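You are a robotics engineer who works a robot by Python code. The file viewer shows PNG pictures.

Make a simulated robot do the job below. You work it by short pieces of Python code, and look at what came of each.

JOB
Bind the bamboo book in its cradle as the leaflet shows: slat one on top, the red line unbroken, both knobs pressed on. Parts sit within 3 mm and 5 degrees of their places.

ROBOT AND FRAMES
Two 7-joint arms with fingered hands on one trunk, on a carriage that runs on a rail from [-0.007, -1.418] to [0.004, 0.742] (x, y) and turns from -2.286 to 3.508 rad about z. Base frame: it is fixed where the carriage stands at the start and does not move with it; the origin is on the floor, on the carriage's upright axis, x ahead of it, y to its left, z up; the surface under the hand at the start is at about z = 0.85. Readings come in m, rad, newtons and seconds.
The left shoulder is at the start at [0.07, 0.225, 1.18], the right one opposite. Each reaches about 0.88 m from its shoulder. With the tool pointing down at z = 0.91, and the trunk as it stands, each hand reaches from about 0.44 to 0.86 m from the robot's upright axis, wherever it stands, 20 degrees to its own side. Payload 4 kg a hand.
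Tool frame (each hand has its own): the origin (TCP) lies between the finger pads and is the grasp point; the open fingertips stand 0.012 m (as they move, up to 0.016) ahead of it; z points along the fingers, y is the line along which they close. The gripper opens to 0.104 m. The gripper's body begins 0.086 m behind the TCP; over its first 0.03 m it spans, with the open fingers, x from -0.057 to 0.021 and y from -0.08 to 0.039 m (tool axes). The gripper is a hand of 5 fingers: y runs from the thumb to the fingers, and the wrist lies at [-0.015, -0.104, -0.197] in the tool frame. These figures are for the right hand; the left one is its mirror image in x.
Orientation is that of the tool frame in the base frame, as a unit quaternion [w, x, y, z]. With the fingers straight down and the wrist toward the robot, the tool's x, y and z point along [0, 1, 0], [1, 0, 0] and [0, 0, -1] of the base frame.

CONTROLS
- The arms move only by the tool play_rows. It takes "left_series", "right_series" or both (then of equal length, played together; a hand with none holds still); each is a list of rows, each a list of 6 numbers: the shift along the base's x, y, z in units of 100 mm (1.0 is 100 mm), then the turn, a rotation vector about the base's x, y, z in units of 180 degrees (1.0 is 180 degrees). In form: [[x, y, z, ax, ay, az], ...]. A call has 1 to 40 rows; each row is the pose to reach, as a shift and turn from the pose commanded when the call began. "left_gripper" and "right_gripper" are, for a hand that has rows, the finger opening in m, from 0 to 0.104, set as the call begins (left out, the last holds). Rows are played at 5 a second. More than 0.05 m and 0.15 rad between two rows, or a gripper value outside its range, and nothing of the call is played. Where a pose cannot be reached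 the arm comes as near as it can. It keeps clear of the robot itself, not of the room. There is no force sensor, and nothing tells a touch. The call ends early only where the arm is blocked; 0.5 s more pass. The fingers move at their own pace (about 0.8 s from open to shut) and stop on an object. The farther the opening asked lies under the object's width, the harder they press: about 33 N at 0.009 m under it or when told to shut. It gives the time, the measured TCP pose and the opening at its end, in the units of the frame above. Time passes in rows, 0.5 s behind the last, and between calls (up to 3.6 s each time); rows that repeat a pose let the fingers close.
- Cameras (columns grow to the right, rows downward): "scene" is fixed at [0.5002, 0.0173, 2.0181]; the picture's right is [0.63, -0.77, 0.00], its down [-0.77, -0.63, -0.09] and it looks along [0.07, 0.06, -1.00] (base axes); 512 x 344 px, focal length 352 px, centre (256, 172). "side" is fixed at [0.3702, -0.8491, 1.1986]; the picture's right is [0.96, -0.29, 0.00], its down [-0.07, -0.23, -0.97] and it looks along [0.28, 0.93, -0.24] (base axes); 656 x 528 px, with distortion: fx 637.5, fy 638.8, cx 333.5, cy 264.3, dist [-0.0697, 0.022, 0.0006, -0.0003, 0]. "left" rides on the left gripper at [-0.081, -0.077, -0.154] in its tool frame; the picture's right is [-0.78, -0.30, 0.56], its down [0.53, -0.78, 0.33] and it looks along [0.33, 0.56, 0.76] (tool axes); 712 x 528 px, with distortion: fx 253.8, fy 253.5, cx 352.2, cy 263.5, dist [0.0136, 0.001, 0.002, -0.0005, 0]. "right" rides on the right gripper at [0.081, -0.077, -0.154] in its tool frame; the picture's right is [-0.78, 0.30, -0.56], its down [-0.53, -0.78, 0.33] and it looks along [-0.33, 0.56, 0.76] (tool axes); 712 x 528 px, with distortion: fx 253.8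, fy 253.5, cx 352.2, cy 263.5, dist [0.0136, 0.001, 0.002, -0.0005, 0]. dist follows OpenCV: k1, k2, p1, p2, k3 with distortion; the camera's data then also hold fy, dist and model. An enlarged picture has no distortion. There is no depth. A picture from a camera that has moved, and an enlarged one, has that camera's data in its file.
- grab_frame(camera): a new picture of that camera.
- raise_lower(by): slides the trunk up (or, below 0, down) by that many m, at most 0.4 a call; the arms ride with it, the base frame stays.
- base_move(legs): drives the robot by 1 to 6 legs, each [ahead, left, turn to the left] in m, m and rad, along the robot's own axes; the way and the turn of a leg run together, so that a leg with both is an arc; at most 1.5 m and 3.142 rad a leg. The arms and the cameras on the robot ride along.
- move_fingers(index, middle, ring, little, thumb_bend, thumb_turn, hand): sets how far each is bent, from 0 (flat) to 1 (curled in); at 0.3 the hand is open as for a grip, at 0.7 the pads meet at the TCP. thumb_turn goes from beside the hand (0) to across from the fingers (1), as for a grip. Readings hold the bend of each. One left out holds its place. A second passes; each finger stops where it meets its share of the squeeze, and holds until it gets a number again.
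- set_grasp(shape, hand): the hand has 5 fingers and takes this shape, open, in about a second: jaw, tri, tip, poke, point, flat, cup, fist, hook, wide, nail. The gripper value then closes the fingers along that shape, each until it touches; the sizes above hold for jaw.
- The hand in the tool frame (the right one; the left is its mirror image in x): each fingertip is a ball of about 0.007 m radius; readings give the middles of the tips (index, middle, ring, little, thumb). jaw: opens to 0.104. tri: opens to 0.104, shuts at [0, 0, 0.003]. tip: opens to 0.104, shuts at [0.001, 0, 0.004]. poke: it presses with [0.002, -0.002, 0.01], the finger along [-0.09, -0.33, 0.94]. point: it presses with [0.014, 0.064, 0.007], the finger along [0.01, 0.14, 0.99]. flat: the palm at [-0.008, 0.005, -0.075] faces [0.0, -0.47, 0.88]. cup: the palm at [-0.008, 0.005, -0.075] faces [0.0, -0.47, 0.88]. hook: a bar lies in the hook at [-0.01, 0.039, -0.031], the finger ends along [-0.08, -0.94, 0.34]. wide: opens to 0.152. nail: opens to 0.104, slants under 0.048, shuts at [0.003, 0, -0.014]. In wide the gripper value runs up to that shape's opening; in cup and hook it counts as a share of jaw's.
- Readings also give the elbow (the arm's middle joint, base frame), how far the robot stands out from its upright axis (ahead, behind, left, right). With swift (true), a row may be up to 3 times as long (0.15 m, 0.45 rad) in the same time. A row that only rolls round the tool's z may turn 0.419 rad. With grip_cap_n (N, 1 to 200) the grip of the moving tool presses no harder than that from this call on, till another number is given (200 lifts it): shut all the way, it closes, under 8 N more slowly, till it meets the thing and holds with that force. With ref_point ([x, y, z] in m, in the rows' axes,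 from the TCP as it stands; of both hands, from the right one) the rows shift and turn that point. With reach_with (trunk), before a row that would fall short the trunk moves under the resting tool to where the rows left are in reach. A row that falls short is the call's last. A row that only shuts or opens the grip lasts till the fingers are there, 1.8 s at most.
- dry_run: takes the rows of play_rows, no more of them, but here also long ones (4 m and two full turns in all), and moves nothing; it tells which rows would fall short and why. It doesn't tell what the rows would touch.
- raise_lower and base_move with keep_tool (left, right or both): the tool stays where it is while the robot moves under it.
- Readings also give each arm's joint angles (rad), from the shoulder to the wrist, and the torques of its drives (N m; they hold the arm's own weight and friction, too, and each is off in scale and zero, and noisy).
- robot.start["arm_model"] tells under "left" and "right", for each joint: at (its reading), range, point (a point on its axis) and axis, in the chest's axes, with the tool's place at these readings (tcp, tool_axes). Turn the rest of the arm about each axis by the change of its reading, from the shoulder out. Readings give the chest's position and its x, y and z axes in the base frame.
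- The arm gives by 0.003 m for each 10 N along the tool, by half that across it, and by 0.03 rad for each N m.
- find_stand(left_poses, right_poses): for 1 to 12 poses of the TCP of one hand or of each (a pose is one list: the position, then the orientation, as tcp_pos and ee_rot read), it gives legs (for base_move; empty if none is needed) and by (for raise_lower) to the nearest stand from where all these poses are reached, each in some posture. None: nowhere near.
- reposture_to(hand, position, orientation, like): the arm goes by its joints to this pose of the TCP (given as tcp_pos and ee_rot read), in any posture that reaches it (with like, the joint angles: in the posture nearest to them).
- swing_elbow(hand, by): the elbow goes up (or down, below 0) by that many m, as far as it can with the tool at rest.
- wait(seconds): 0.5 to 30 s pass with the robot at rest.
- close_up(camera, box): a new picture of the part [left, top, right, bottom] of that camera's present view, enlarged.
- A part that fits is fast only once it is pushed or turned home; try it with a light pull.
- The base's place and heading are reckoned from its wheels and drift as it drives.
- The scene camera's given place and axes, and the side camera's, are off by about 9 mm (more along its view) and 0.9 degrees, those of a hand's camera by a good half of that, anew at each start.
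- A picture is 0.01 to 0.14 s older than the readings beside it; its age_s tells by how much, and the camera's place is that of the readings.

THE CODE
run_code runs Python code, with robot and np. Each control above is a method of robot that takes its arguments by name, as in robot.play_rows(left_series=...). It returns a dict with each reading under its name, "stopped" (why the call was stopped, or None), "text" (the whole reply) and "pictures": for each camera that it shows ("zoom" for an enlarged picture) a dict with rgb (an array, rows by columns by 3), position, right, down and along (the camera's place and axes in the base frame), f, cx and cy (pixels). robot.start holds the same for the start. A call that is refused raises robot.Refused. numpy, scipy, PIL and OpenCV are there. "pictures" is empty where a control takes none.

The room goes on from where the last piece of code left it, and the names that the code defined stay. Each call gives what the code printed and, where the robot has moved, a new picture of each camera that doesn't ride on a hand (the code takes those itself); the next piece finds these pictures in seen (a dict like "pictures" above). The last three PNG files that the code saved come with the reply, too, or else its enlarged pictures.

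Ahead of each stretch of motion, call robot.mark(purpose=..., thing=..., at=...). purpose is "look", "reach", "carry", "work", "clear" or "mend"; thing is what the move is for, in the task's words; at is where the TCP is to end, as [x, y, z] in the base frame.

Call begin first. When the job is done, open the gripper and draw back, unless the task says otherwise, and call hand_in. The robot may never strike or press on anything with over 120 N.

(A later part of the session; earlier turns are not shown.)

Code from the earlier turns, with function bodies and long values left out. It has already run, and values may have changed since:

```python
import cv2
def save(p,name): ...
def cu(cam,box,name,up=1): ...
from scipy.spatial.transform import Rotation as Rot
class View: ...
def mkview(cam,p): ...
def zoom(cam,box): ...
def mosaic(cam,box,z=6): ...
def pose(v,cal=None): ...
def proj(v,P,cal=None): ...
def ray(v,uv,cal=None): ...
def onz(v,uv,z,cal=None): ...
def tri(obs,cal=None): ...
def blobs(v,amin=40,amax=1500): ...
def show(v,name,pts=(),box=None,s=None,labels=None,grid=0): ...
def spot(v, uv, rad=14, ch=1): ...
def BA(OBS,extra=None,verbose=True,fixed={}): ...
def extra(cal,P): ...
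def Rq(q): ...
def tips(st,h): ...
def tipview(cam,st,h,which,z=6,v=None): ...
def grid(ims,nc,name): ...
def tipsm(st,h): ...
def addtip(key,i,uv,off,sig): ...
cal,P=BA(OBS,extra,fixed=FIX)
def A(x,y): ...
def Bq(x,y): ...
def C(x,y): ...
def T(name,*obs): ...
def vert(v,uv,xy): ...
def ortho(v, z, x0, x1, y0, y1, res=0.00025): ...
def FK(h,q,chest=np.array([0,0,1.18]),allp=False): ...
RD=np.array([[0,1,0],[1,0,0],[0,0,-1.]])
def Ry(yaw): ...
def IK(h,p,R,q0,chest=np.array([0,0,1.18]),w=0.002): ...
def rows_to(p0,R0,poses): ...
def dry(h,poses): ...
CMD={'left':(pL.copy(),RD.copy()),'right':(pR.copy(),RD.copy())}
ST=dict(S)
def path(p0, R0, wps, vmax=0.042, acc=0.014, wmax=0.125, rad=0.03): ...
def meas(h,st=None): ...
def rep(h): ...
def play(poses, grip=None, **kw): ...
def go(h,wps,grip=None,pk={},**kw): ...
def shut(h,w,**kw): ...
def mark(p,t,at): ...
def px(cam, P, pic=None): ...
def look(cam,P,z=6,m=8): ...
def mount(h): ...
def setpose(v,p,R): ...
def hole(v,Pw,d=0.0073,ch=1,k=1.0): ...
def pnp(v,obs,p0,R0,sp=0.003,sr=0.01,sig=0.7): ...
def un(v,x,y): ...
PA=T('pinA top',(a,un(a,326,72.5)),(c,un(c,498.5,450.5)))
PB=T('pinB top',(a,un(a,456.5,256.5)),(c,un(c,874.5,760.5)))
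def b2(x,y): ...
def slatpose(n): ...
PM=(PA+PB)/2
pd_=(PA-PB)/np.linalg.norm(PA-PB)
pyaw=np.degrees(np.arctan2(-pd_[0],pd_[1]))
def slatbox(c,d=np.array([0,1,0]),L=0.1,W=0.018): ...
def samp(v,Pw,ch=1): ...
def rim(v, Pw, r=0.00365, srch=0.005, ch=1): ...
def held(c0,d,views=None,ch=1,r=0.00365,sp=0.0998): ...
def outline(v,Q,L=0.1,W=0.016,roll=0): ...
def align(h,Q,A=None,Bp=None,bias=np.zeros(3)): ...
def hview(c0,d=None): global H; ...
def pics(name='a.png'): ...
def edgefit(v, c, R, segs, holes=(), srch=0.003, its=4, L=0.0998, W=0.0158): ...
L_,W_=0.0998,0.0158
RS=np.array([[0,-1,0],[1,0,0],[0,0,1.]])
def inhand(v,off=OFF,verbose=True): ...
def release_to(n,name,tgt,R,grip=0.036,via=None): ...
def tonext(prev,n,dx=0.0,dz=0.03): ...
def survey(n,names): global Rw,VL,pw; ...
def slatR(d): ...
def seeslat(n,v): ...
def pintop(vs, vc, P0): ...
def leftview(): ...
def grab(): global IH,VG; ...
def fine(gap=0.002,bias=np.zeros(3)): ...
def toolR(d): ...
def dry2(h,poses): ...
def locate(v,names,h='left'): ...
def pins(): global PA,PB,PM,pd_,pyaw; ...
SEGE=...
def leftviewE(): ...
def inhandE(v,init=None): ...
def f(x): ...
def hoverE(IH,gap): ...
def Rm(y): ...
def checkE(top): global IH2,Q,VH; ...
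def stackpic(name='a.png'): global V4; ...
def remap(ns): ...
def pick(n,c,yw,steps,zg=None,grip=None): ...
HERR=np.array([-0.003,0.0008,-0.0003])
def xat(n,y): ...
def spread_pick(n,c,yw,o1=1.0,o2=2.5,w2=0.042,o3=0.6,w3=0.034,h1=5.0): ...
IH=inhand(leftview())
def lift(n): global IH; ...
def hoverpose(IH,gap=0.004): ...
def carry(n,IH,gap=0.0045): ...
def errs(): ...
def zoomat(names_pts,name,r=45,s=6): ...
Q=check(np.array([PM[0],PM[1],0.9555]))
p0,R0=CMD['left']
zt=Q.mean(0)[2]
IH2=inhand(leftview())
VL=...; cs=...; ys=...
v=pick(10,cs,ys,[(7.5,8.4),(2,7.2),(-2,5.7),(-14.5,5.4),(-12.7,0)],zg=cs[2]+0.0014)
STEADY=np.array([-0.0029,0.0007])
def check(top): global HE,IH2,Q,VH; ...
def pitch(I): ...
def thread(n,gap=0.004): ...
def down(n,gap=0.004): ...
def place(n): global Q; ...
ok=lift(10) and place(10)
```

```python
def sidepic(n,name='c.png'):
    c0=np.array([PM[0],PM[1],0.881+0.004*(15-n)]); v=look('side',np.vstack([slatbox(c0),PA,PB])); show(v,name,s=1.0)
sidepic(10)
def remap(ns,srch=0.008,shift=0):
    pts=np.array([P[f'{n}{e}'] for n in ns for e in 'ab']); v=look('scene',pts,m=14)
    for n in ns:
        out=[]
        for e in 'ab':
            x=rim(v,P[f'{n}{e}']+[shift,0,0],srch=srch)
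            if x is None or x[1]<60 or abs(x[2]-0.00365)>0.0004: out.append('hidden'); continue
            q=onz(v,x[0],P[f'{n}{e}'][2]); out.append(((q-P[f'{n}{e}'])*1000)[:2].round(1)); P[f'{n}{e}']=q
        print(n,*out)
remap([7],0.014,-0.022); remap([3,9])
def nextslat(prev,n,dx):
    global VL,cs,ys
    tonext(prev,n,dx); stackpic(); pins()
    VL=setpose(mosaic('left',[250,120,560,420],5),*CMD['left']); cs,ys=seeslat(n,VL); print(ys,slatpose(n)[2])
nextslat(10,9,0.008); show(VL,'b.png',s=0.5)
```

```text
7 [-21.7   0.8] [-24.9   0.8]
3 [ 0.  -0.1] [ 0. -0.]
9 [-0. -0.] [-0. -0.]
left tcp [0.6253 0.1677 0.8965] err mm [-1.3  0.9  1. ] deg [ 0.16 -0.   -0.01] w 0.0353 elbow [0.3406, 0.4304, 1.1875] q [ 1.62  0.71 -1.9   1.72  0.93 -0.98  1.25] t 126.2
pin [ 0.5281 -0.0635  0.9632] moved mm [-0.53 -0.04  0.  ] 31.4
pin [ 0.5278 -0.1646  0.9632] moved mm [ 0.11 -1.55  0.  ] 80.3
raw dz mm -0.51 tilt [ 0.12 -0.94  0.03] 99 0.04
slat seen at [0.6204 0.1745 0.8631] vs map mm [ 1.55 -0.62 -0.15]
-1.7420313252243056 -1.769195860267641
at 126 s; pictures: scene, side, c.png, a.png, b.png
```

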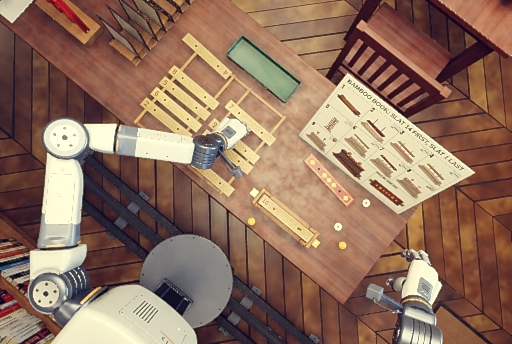

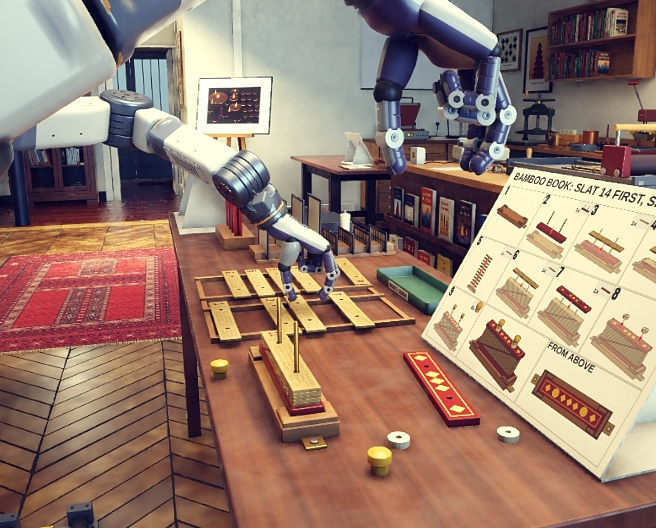

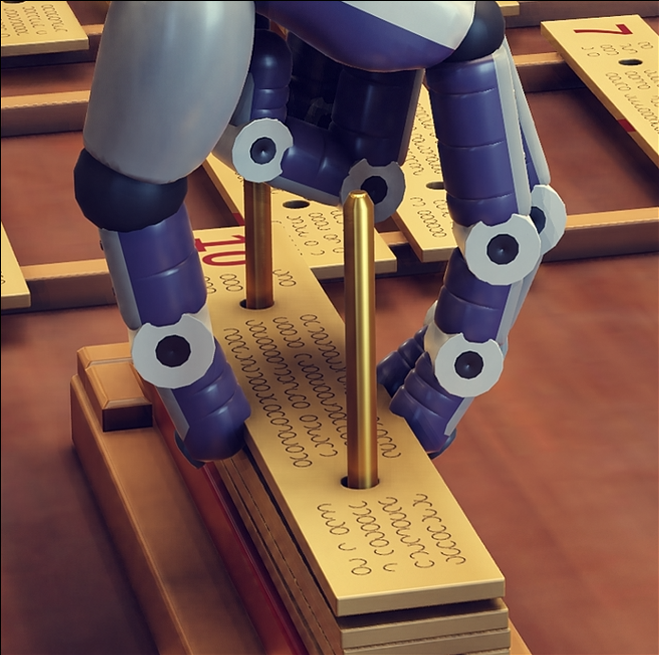

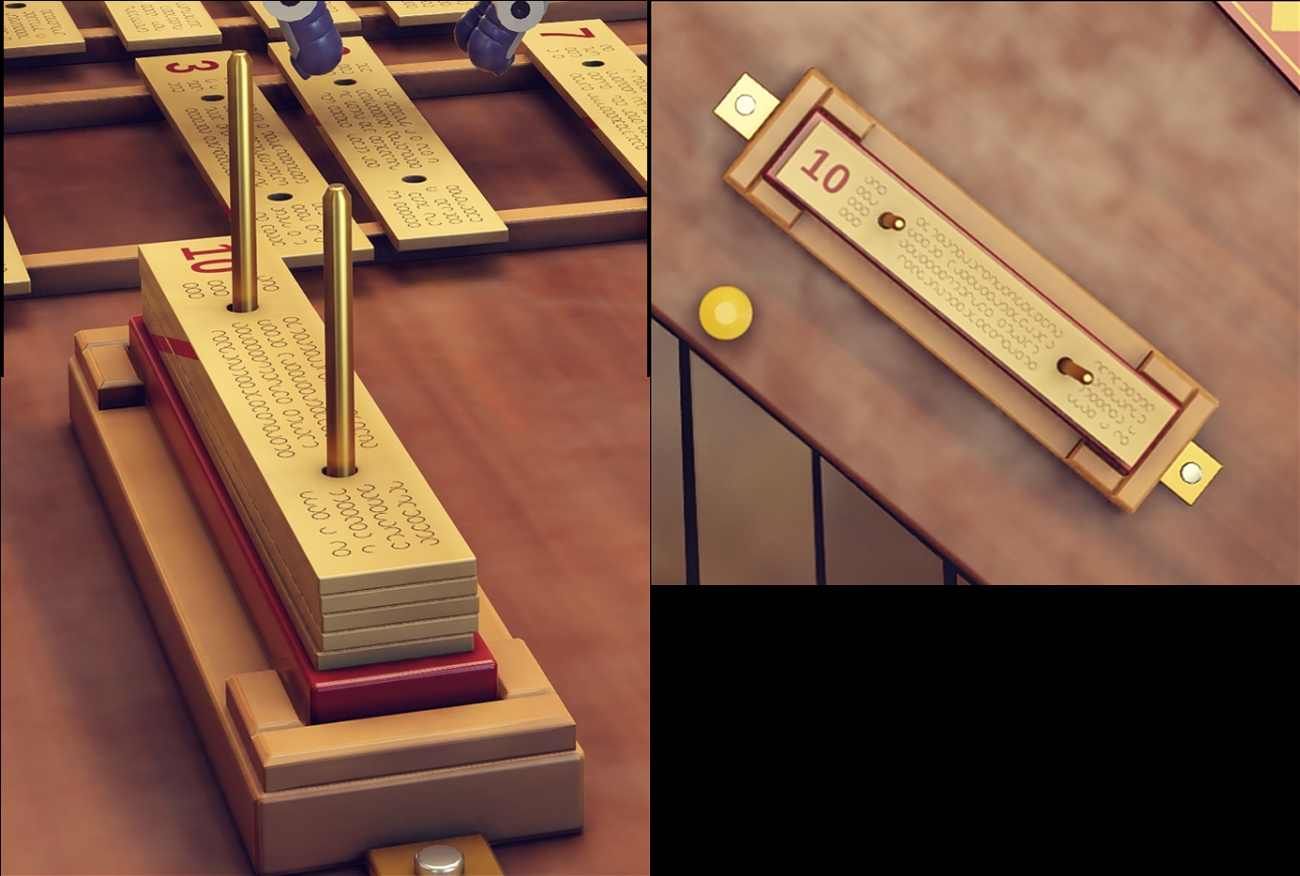

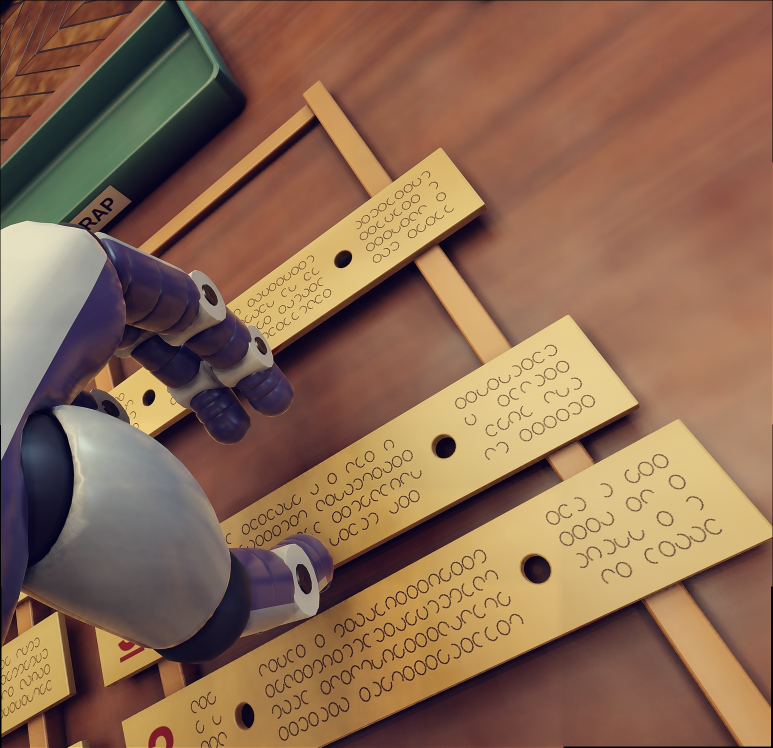

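```python
def pintop2(vc,P0):
    uv=proj(vc,P0); x,y=int(round(uv[0])),int(round(uv[1])); b=vc.img[y-12:y+13,x-12:x+13,1].astype(np.float32)
    b=cv2.resize(b,None,fx=8,fy=8,interpolation=cv2.INTER_CUBIC)
    k=np.arange(-48,49)/8; rr=np.hypot(*np.meshgrid(k,k)); inn=(rr<2.8).astype(np.float32); ring=((rr>3.6)&(rr<5.4)).astype(np.float32)
    sc=cv2.filter2D(b,-1,inn/inn.sum()-ring/ring.sum()); m=np.full(sc.shape,-999.); m[64:-64,64:-64]=sc[64:-64,64:-64]
    i,j=np.unravel_index(m.argmax(),m.shape); q=np.array([(j+.5)/8-.5+x-12,(i+.5)/8-.5+y-12])
    return onz(vc,q,P0[2]),m.max()
def pins():
    global PA,PB,PM,pd_,pyaw
    v=look('scene',np.array([PA,PB]),m=6); new=[]
    for P0 in (PA,PB):
        q,a=pintop2(v,P0); q=q-[0.0002,0,0]
        print('pin',q,'moved mm',((q-P0)*1000).round(2),round(a,1)); new.append(q if a>60 else P0)
    PA,PB=new; PM=(PA+PB)/2; pd_=(PA-PB)/np.linalg.norm(PA-PB); pyaw=np.degrees(np.arctan2(-pd_[0],pd_[1]))
pins()
v=pick(9,cs,ys,[(6.5,8.2),(2,7.2),(-2.2,5.7),(0,0)],zg=cs[2]+0.0012)
print(ST['left_joint torques']); show(look('side',tips(ST,'left')[[0,1,4]],m=12),'b.png',s=1.2); IH=inhand(v)
if IH[0][2]>-0.0028:
    grab(); ok=lift(9) and place(9); print(ok)
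    if ok: sidepic(9)
```

```text
pin [ 0.528  -0.0634  0.9632] moved mm [-0.08  0.13  0.  ] 168.7
pin [ 0.5275 -0.1629  0.9632] moved mm [-0.23  0.13  0.  ] 164.5
left tcp [0.6194 0.1665 0.8642] err mm [-0.8  0.  -0.1] deg [ 0.16 -0.   -0.04] w 0.0353 elbow [0.3421, 0.4305, 1.1696] q [ 1.56  0.7  -1.9   1.71  0.85 -0.96  1.3 ] t 128.2
in hand: centre mm [ 0.45  8.7  -1.31] deg [ 0.16 -0.79  0.03] 99 0.03
[15.61, 1.04, 10.05, 1.47, -1.0, 0.2, -0.09]
in hand: centre mm [ 0.45  8.7  -1.31] deg [ 0.16 -0.79  0.03] 99 0.03
left tcp [0.6193 0.1664 0.8643] err mm [-0.9 -0.1 -0. ] deg [ 0.16 -0.   -0.04] w 0.0273 elbow [0.3421, 0.4305, 1.1696] q [ 1.56  0.7  -1.9   1.71  0.85 -0.96  1.3 ] t 129.5
in hand: centre mm [-0.36  8.68 -0.59] deg [-0.04 -2.    0.76] 99 0.02
left tcp [0.62   0.1668 0.8846] err mm [-0.2  0.3  0.3] deg [0.   0.   0.12] w 0.0272 elbow [0.3374, 0.4339, 1.1755] q [ 1.59  0.72 -1.88  1.73  0.89 -0.98  1.27] t 130.6
in hand: centre mm [-0.34  8.66 -0.65] deg [-0.22 -2.06  0.67] 93 0.02
left tcp [ 0.5313 -0.1231  0.9747] err mm [ 0.4 -0.5  2. ] deg [ 0.01  0.08 -0.12] w 0.0228 elbow [0.4043, 0.2095, 1.2292] q [ 1.72  0.01 -1.76  1.61  1.06 -1.41  1.67] t 134.1
  no hole scene 1 [100.4507   0.0031   0.0002]
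  no hole side 1 None
holes [ 0.5292 -0.0592  0.9689] [ 0.5275 -0.1589  0.9716] n 2 res 28.25 vs pins mm [1.18 4.21 5.67] [0.07 4.04 8.38]
in hand: centre mm [-0.17  4.56 -3.5 ] deg [1.19 0.5  0.7 ] 29 0.84
hand err mm [-2.47  9.01  1.09] yaw -0.66
correct mm [-0.62 -4.12  0.  ] deg [ 1.55 -0.01  0.63]
left tcp [ 0.5294 -0.1261  0.9709] err mm [-1.1  0.7 -0.4] deg [0.08 0.07 0.05] w 0.0001 elbow [0.406, 0.1962, 1.2296] q [ 1.72 -0.02 -1.76  1.58  1.07 -1.44  1.66] t 136.3
  no hole scene 1 [14.2621  0.004   0.0003]
  no hole side 1 None
holes [ 0.5283 -0.0591  0.9669] [ 0.5275 -0.1589  0.9691] n 2 res 19.44 vs pins mm [0.26 4.28 3.69] [0.03 4.08 5.91]
in hand: centre mm [-2.17  5.75  4.7 ] deg [-1.61 -0.14 -0.52] 23 1.46
hand err mm [-0.44 12.18 -8.1 ] yaw 0.43
correct mm [-0.15 -4.18  0.  ] deg [ 1.27 -0.01  0.13]
left tcp [ 0.5292 -0.1312  0.9709] err mm [-1.2 -0.2  0. ] deg [ 0.02  0.   -0.24] w 0.0001 elbow [0.4082, 0.191, 1.2079] q [ 1.66 -0.04 -1.7   1.55  1.01 -1.51  1.62] t 137.4
  no hole scene 1 None
  no hole side 1 None
holes [ 0.5284 -0.0592  0.965 ] [ 0.5275 -0.159   0.9679] n 2 res 19.73 vs pins mm [0.35 4.12 1.79] [0.04 3.95 4.68]
in hand: centre mm [-4.89  7.73  9.26] deg [-4.1   1.62 -0.58] 23 1.08
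hand err mm [  2.44  14.65 -14.06] yaw 0.25
correct mm [-0.19 -4.03  0.  ] deg [ 1.65 -0.01  0.18]
left tcp [ 0.5292 -0.1352  0.9714] err mm [-1.  -0.   1.2] deg [-0.01  0.16 -0.01] w 0.0001 elbow [0.4072, 0.1813, 1.1821] q [ 1.57 -0.06 -1.61  1.52  0.93 -1.61  1.55] t 138.6
  no hole side 1 None
holes [ 0.5286 -0.0601  0.9628] [ 0.532  -0.1593  0.9792] n 3 res 24.39 vs pins mm [ 0.57  3.22 -0.45] [ 4.57  3.66 15.96]
in hand: centre mm [-0.61  7.15  2.36] deg [-1.91 -3.38  0.19] 26 1.06
hand err mm [ 0.69 18.51 -2.18] yaw 1.9
NOT ALIGNED
False
at 139 s; pictures: scene, side, b.png, a.png
```

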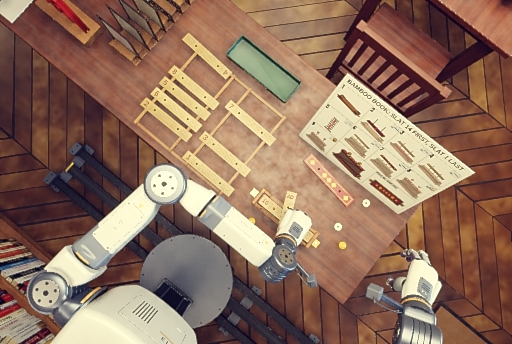

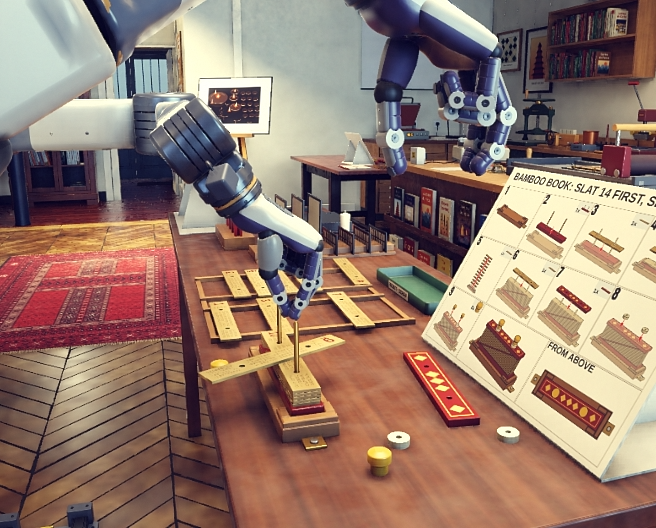

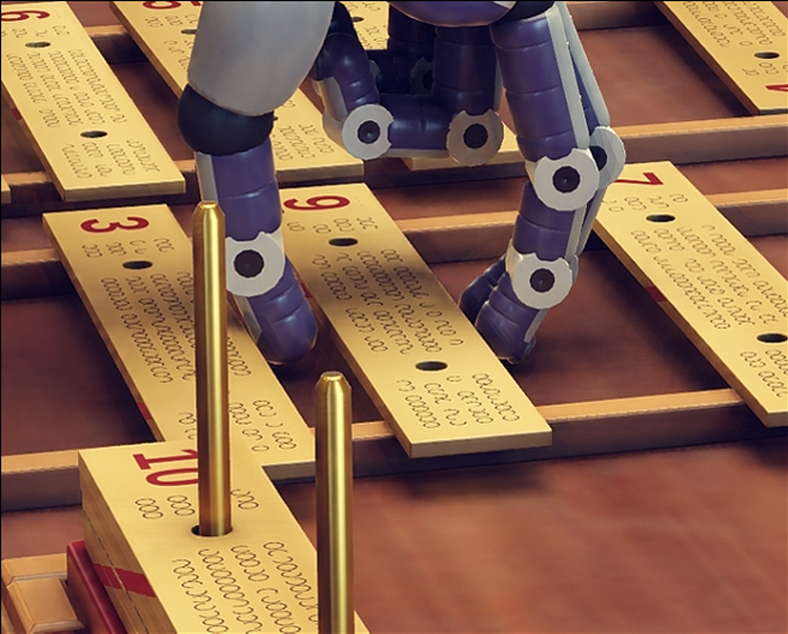

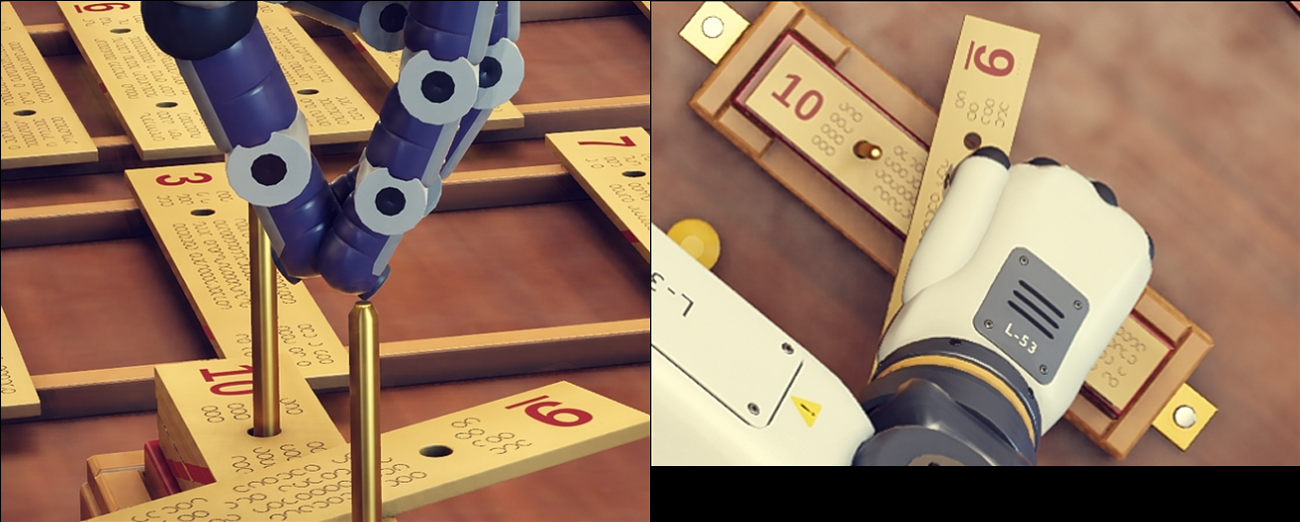

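```python
c0=np.array([0.528,-0.11,0.905]); d0=np.array([0.88,0.47,0])
H={'side':look('side',np.vstack([slatbox(c0,d0,0.125),PA,PB])),'scene':look('scene',np.vstack([slatbox(c0,d0,0.125),PA,PB]),m=4)}
show(H['side'],'a.png',grid=50); show(H['scene'],'b.png',grid=50)
v=setpose(mosaic('left',[250,150,560,450],4),*CMD['left']); show(v,'c.png',s=0.8)
```

```text
at 139 s; pictures: a.png, b.png, c.png
```

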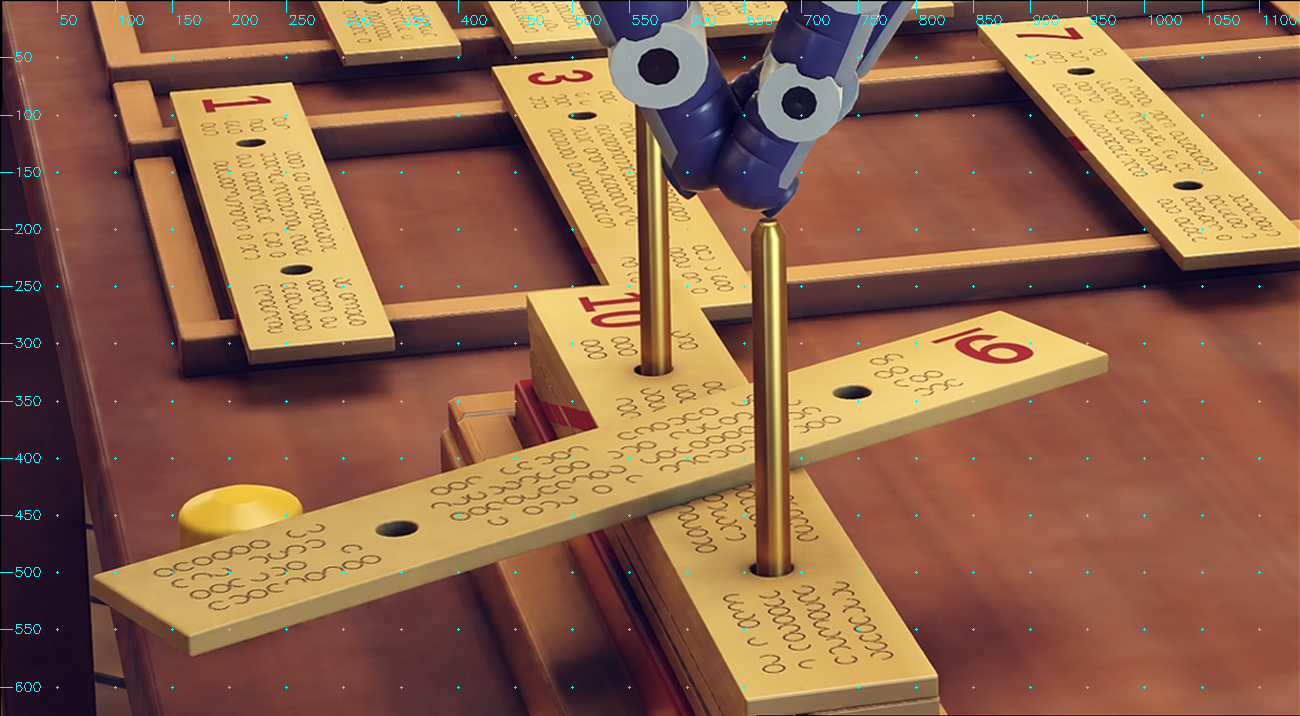

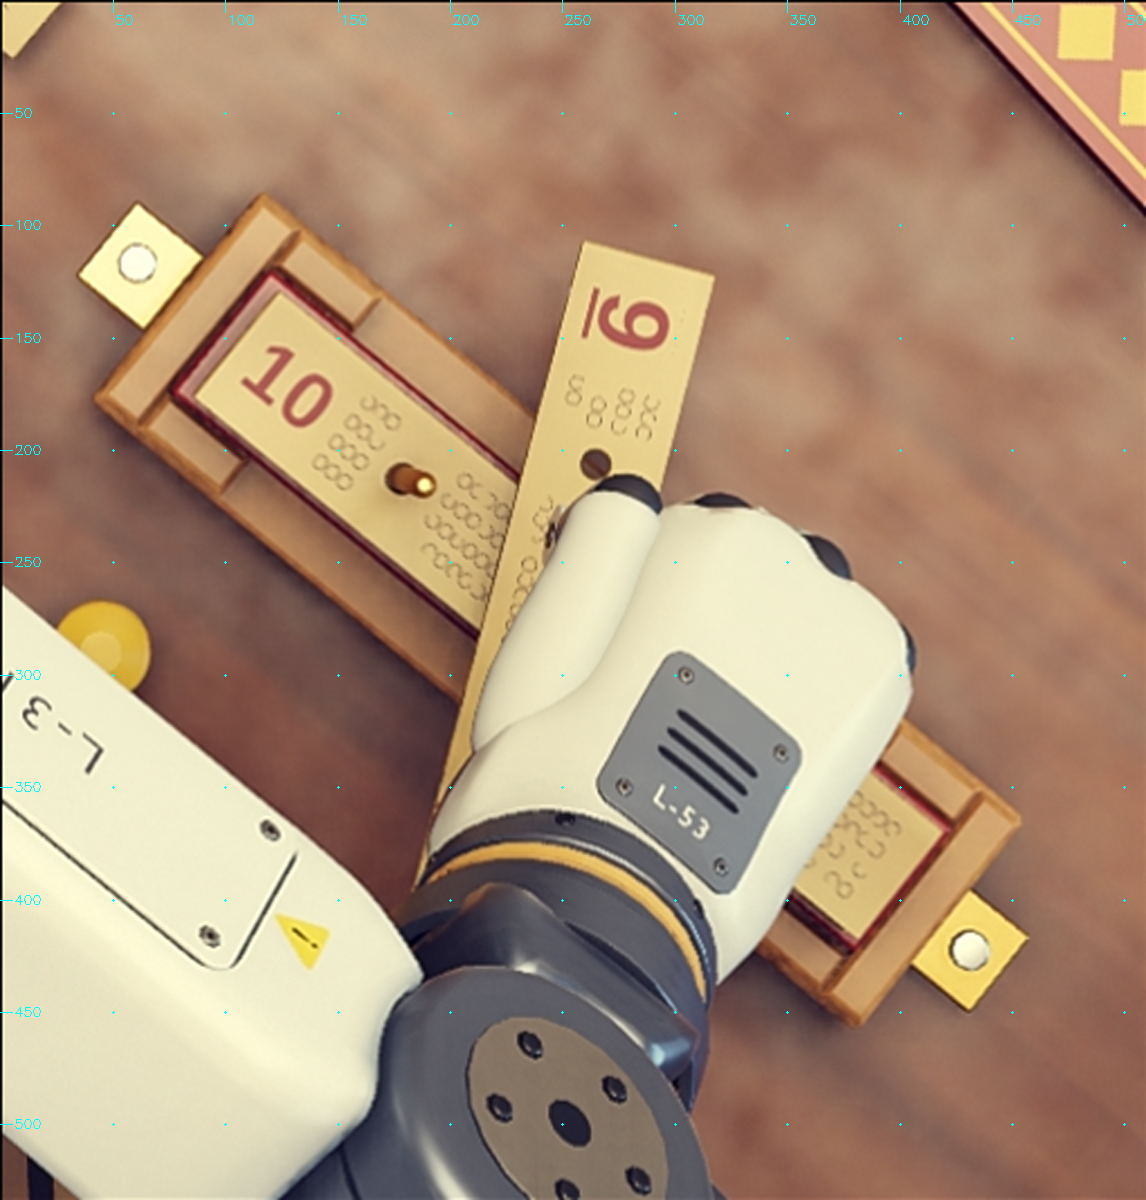

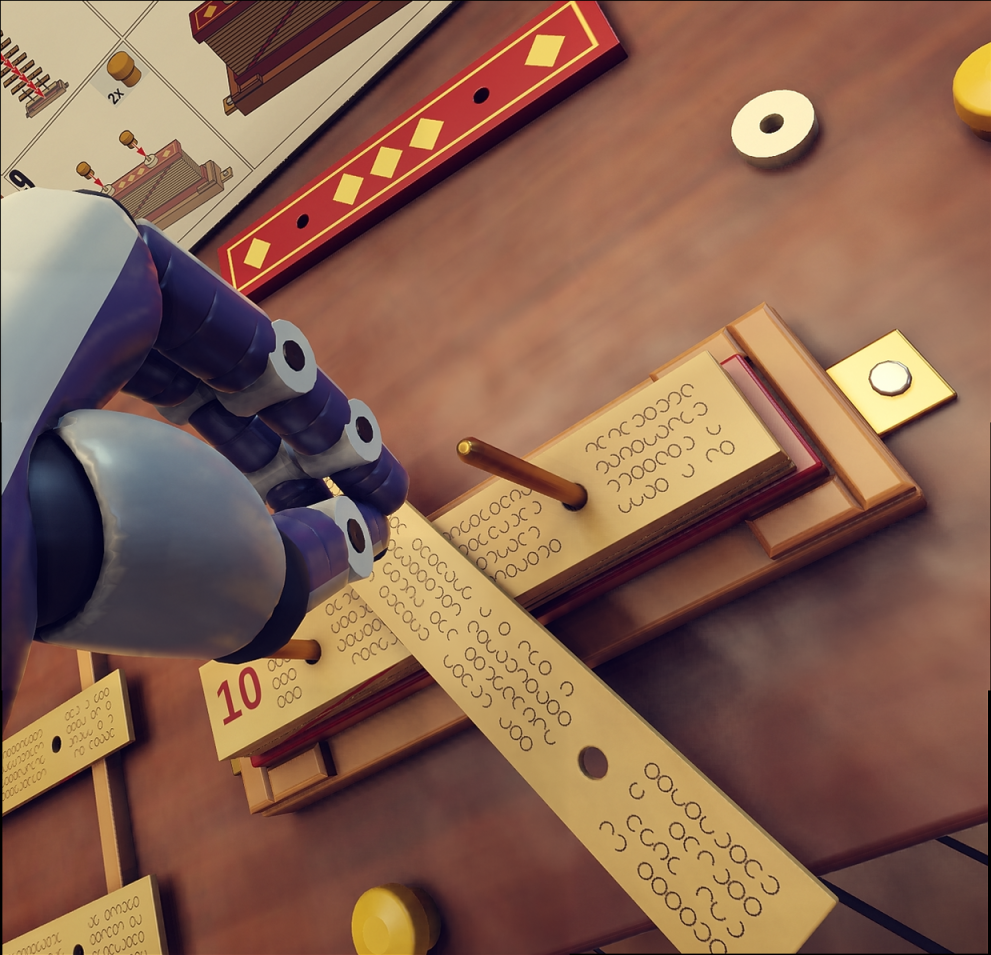

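```python
a,c=H['side'],H['scene']
ha=T('hole a',(a,spot(a,un(a,851,392),22)),(c,un(c,596,463.5)))
k1=T('k1',(a,un(a,1002,311)),(c,un(c,583,242))); k2=T('k2',(a,un(a,1107,353)),(c,un(c,714,275)))
hb=onz(a,spot(a,un(a,396,528),24),0.9051); print(hb,np.linalg.norm(ha-hb), onz(a,spot(a,un(a,851,392),22),0.9051))
P['9a'],P['9b']=ha,hb
c9=(ha+hb)/2; d9=(ha-hb)/np.linalg.norm(ha-hb); d9[2]=0; y9=np.degrees(np.arctan2(-d9[0],d9[1])); print(c9,y9)
R9=Ry(y9); g9=c9+d9*0.077+[0,0,0.0023]; print(g9,(PA-g9)@R9,(PB-g9)@R9)
p0,R0=CMD['left']; h9=g9-HERR+[0,0,0.028]
wps=[(np.array([p0[0],p0[1]+0.004,1.005]),R0,0.025,0.015),(np.array([h9[0],h9[1],0.995]),R9,None,0.025),(h9,R9,0.015)]
ps=path(p0,R0,wps); dry2('left',ps)
for p,R in ps: print(p.round(3),((PA-p)@R*1000).round(0),((PB-p)@R*1000).round(0))
```

```text
hole a [ 0.5587 -0.0958  0.9047] [array([ 0.6, -0.1]), array([-0.2,  0.2])]
k1 [ 0.5975 -0.0614  0.9047] [array([-0.9,  0.1]), array([ 0.3, -0.2])]
k2 [ 0.6104 -0.0899  0.9048] [array([ 0.7, -0.1]), array([-0.2,  0.2])]
[ 0.4673 -0.1373  0.9051] 0.10046705642122729 [ 0.5583 -0.0968  0.9051]
[ 0.513  -0.1165  0.9049] -65.5856194586914
[ 0.5831 -0.0847  0.9072] [-0.0413 -0.0422 -0.0561] [-0.083   0.0482 -0.056 ]
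every row is in reach
left fingertips at the last pose, as now bent (base frame): [[0.578, -0.092, 0.932], [0.594, -0.083, 0.933], [0.607, -0.071, 1.002], [0.617, -0.065, 1.007], [0.584, -0.082, 0.934]]
[ 0.53  -0.134  0.979] [69. -2. 22.] [-30.  -3.  14.]
[ 0.531 -0.131  1.   ] [64. -3. 42.] [-35.  -4.  34.]
[ 0.535 -0.128  1.003] [ 60. -12.  45.] [-39.  -4.  37.]
[ 0.54  -0.123  1.003] [ 54. -23.  44.] [-44.  -4.  37.]
[ 0.546 -0.119  1.002] [ 45. -33.  42.] [-50.  -3.  36.]
[ 0.551 -0.114  1.001] [ 34. -42.  40.] [-56.  -1.  35.]
[ 0.557 -0.109  1.   ] [ 22. -48.  39.] [-63.   3.  34.]
[ 0.563 -0.105  0.999] [  9. -52.  37.] [-69.   9.  34.]
[ 0.569 -0.1    0.998] [ -4. -54.  35.] [-75.  16.  33.]
[ 0.574 -0.095  0.997] [-17. -53.  34.] [-79.  25.  32.]
[ 0.579 -0.091  0.995] [-29. -50.  31.] [-82.  34.  31.]
[ 0.582 -0.089  0.991] [-37. -47.  28.] [-82.  42.  28.]
[ 0.584 -0.087  0.985] [-42. -45.  22.] [-83.  46.  22.]
[ 0.586 -0.086  0.971] [-44. -44.   8.] [-85.  46.   8.]
[ 0.586 -0.086  0.957] [-44. -44.  -6.] [-85.  46.  -6.]
[ 0.586 -0.086  0.943] [-44. -44. -20.] [-85.  46. -20.]
[ 0.586 -0.086  0.935] [-44. -44. -28.] [-85.  46. -28.]
at 139 s; pictures: scene, side
```

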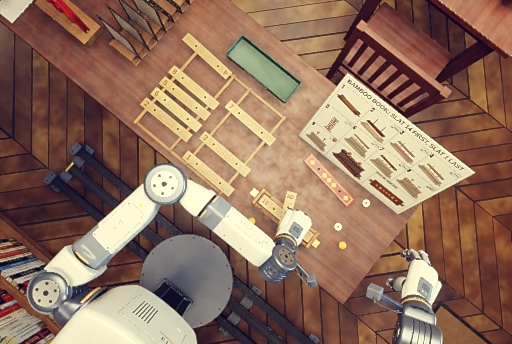

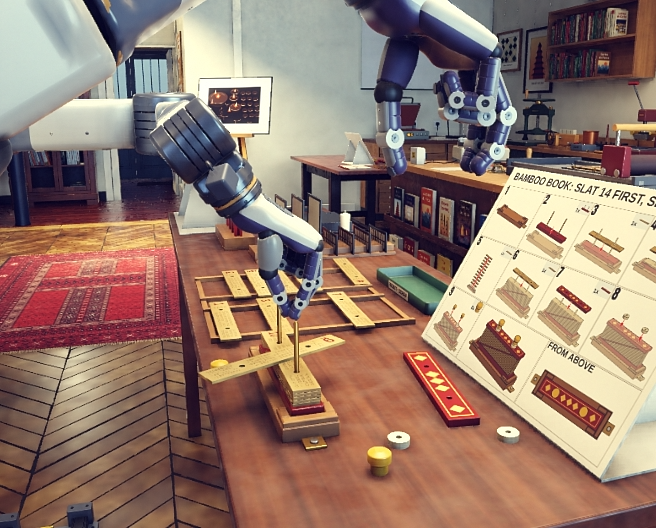

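```python
mark('mend','slat 9, fallen across the stack',g9-HERR)
play({'left':ps},{'left':0.042})
def seeE(c,d):
    v=leftviewE(); c2,R2,m,e=edgefit(v,c-HERR,slatR(d),SEGE,[(-0.0499,0,0),(0.0499,0,0)],srch=0.004)
    print('seen',c2,'vs map mm',((c2-c)*1000).round(2),'tilt',np.degrees(Rot.from_matrix(R2@slatR(d).T).as_rotvec()).round(2),m,round(e,2)); return c2,R2,v
c2,R2,v=seeE(c9,d9)
show(v,'a.png',proj(v,np.array([c2+R2@np.array(q) for q in ((L_,W_,0),(L_,-W_,0),(-L_,W_,0),(-L_,-W_,0),(0.05,0,0),(-0.05,0,0))])))
show(look('side',np.vstack([slatbox(c0,d0,0.125),PA,PB])),'b.png')
```

```text
left tcp [ 0.5857 -0.0846  0.9355] err mm [-0.4  0.9  0. ] deg [0.11 0.02 0.18] w 0.0432 elbow [0.3995, 0.2948, 1.1224] q [ 1.41  0.27 -1.46  1.4   1.42 -0.96 -0.02] t 142.4
seen [ 0.5157 -0.1172  0.9045] vs map mm [ 2.67 -0.64 -0.39] tilt [-0.76 -0.61 -0.74] 159 0.03
at 142 s; pictures: scene, side, a.png, b.png
```

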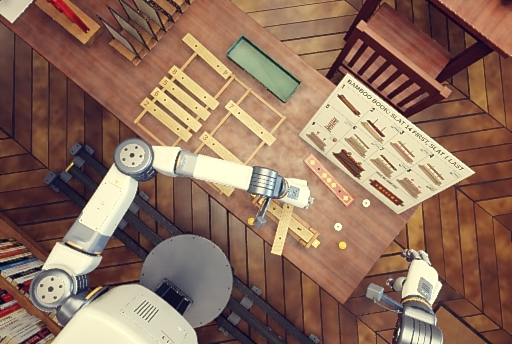

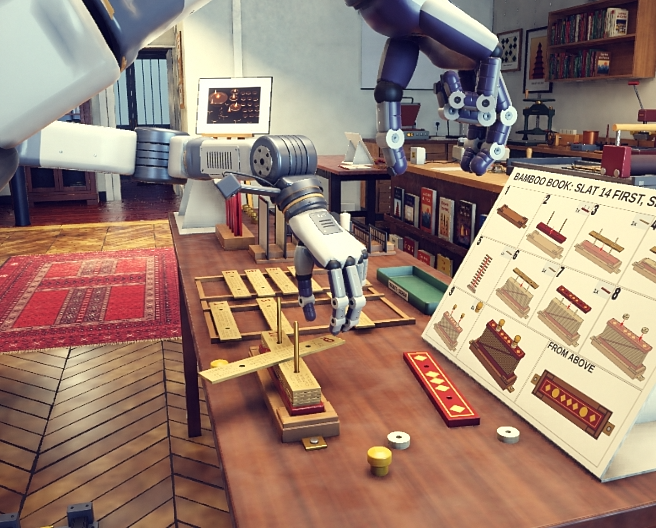

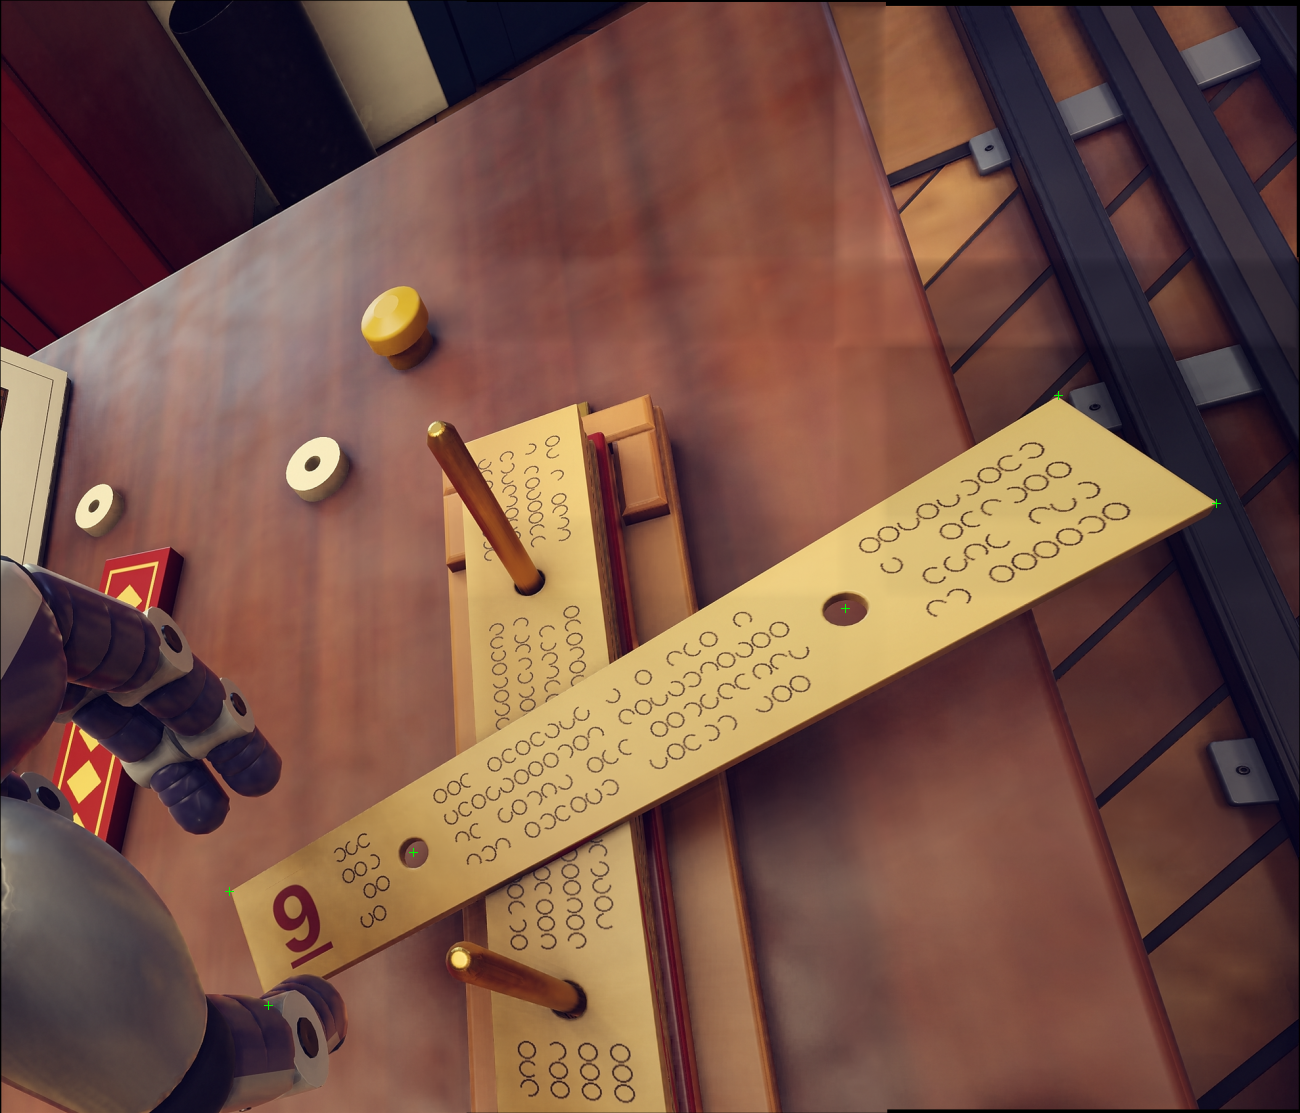

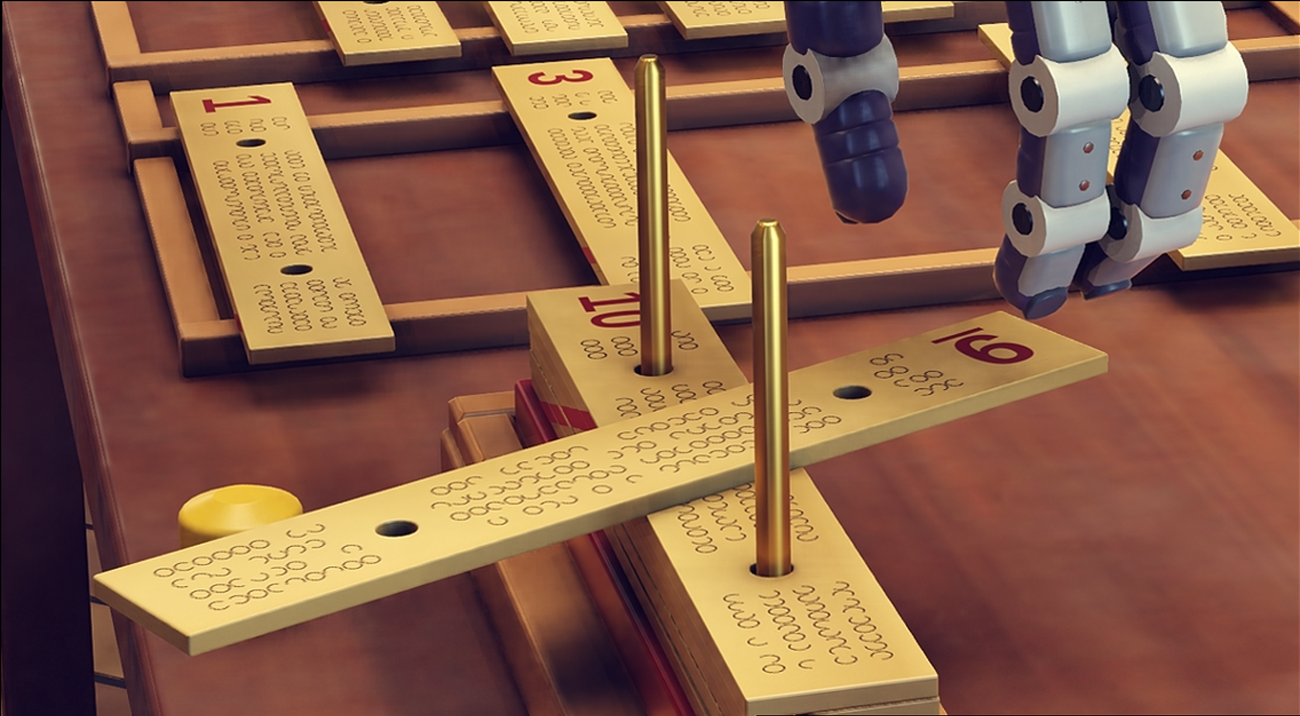

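```python
yw=np.degrees(np.arctan2(-R2[0,0],R2[1,0])); R9=Ry(yw); g=c2+R2[:,0]*0.077; g[2]=0.5*(g[2]+0.9049)+0.0023; print(g,yw)
go('left',[(g+[0,0,0.012],R9,0.008,0.004),(g,R9,0.004)])
v=leftviewE(); IH=inhandE(v); show(v,'a.png',s=0.5)
```

```text
[ 0.5862 -0.0863  0.9072] -66.3283389512865
left tcp [ 0.5863 -0.0868  0.9078] err mm [ 0.1 -0.5  0.6] deg [ 0.    0.   -0.02] w 0.0432 elbow [0.3977, 0.2939, 1.1064] q [ 1.36  0.26 -1.47  1.38  1.4  -0.93 -0.06] t 144.0
in hand: centre mm [  0.52 -77.03  -3.43] at grip [ 0.14 -0.03 -3.17] deg [ 0.19 -0.86  0.28] 158 0.04
at 144 s; pictures: scene, side, a.png
```

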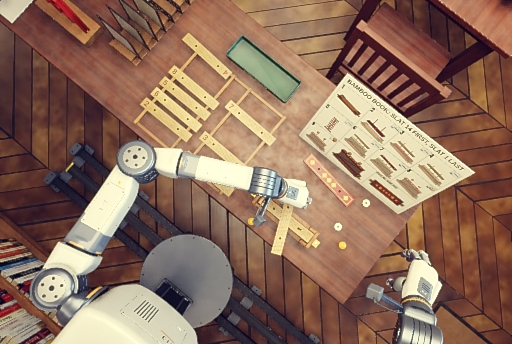

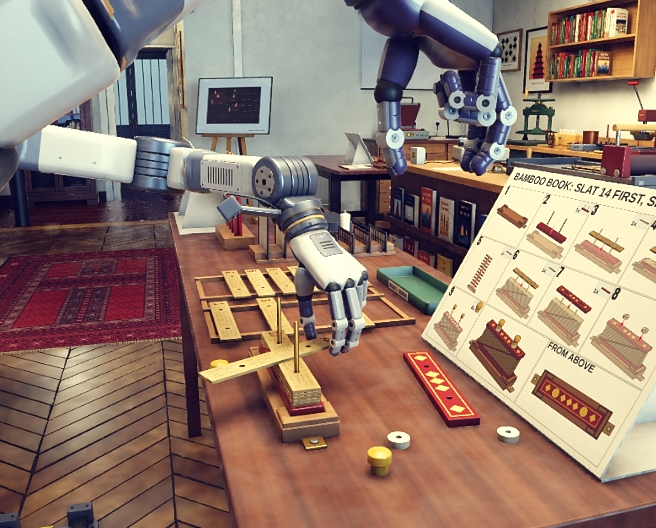

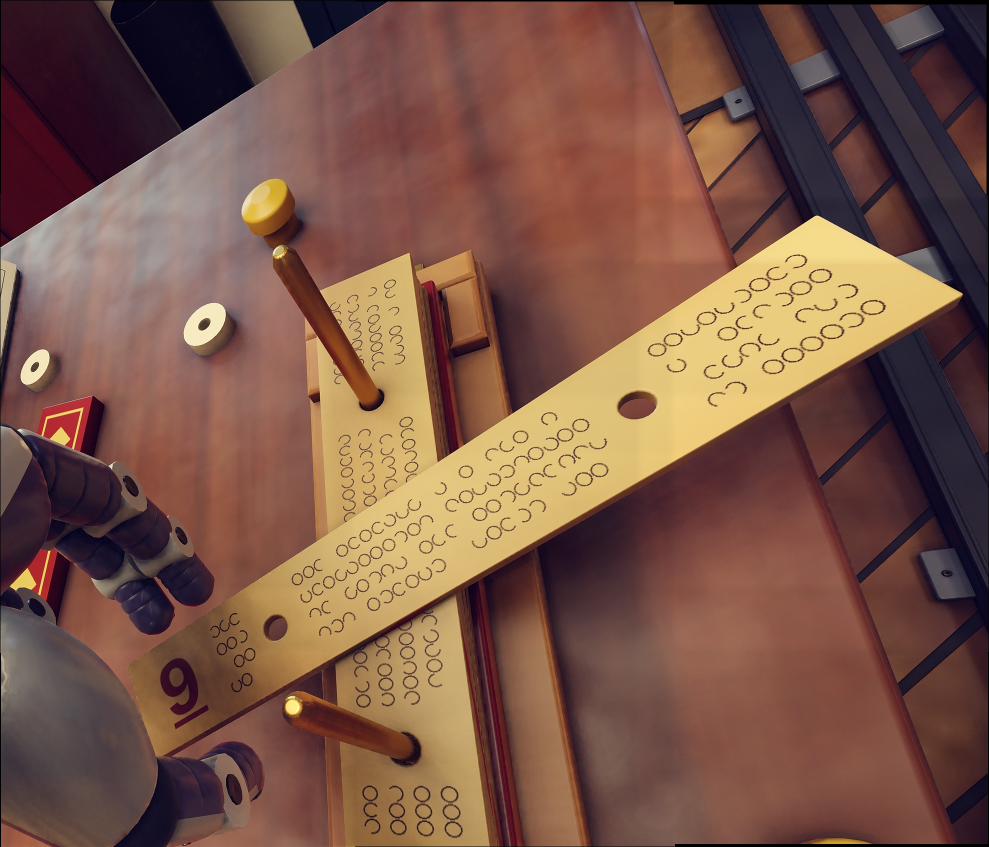

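```python
p0,R0=CMD['left']
play({'left':[(p0+[0,0,-0.0011],R0)]},{'left':0.037})
IH=inhandE(leftviewE()); zg_=(IH[0]+IH[1][:,0]*0.077)[2]
if -0.0029<zg_<-0.0015:
    shut('left',0.0,grip_cap_n=22); IH=inhandE(leftviewE())
    p0,R0=CMD['left']; go('left',[(p0+[0,0,0.012],Rot.from_rotvec(-R0[:,1]*np.radians(2.5)).as_matrix()@R0,0.005)])
    v=leftviewE(); IH=inhandE(v,(IH[0]-[0,0,0.003],Rot.from_euler('x',2.4,degrees=True).as_matrix()@IH[1])); show(v,'a.png',s=0.5)
    show(look('side',np.vstack([slatbox(c0,d0,0.125),PA,PB])),'b.png')
```

```text
left tcp [ 0.586  -0.0865  0.906 ] err mm [-0.2 -0.2 -0.1] deg [ 0.    0.   -0.02] w 0.0386 elbow [0.3968, 0.2955, 1.1073] q [ 1.36  0.26 -1.47  1.38  1.4  -0.93 -0.07] t 144.6
in hand: centre mm [  0.58 -77.02  -2.24] at grip [ 0.21 -0.02 -1.99] deg [ 0.18 -0.9   0.27] 159 0.03
left tcp [ 0.5859 -0.0865  0.906 ] err mm [-0.3 -0.2 -0.1] deg [ 0.    0.   -0.02] w 0.0275 elbow [0.3968, 0.2955, 1.1073] q [ 1.36  0.26 -1.47  1.38  1.4  -0.93 -0.06] t 145.5
in hand: centre mm [  0.79 -76.91  -1.64] at grip [ 0.53  0.09 -1.82] deg [-0.13  0.31  0.2 ] 158 0.04
left tcp [ 0.5851 -0.0869  0.9189] err mm [-1.1 -0.6  0.8] deg [-0.14 -0.19  0.01] w 0.0251 elbow [0.3973, 0.2938, 1.1115] q [ 1.37  0.26 -1.44  1.36  1.46 -0.96 -0.09] t 146.6
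in hand: centre mm [  2.97 -76.77  -3.78] at grip [ 0.88  0.18 -1.85] deg [1.43 0.25 1.56] 160 0.04
at 147 s; pictures: scene, side, a.png, b.png
```

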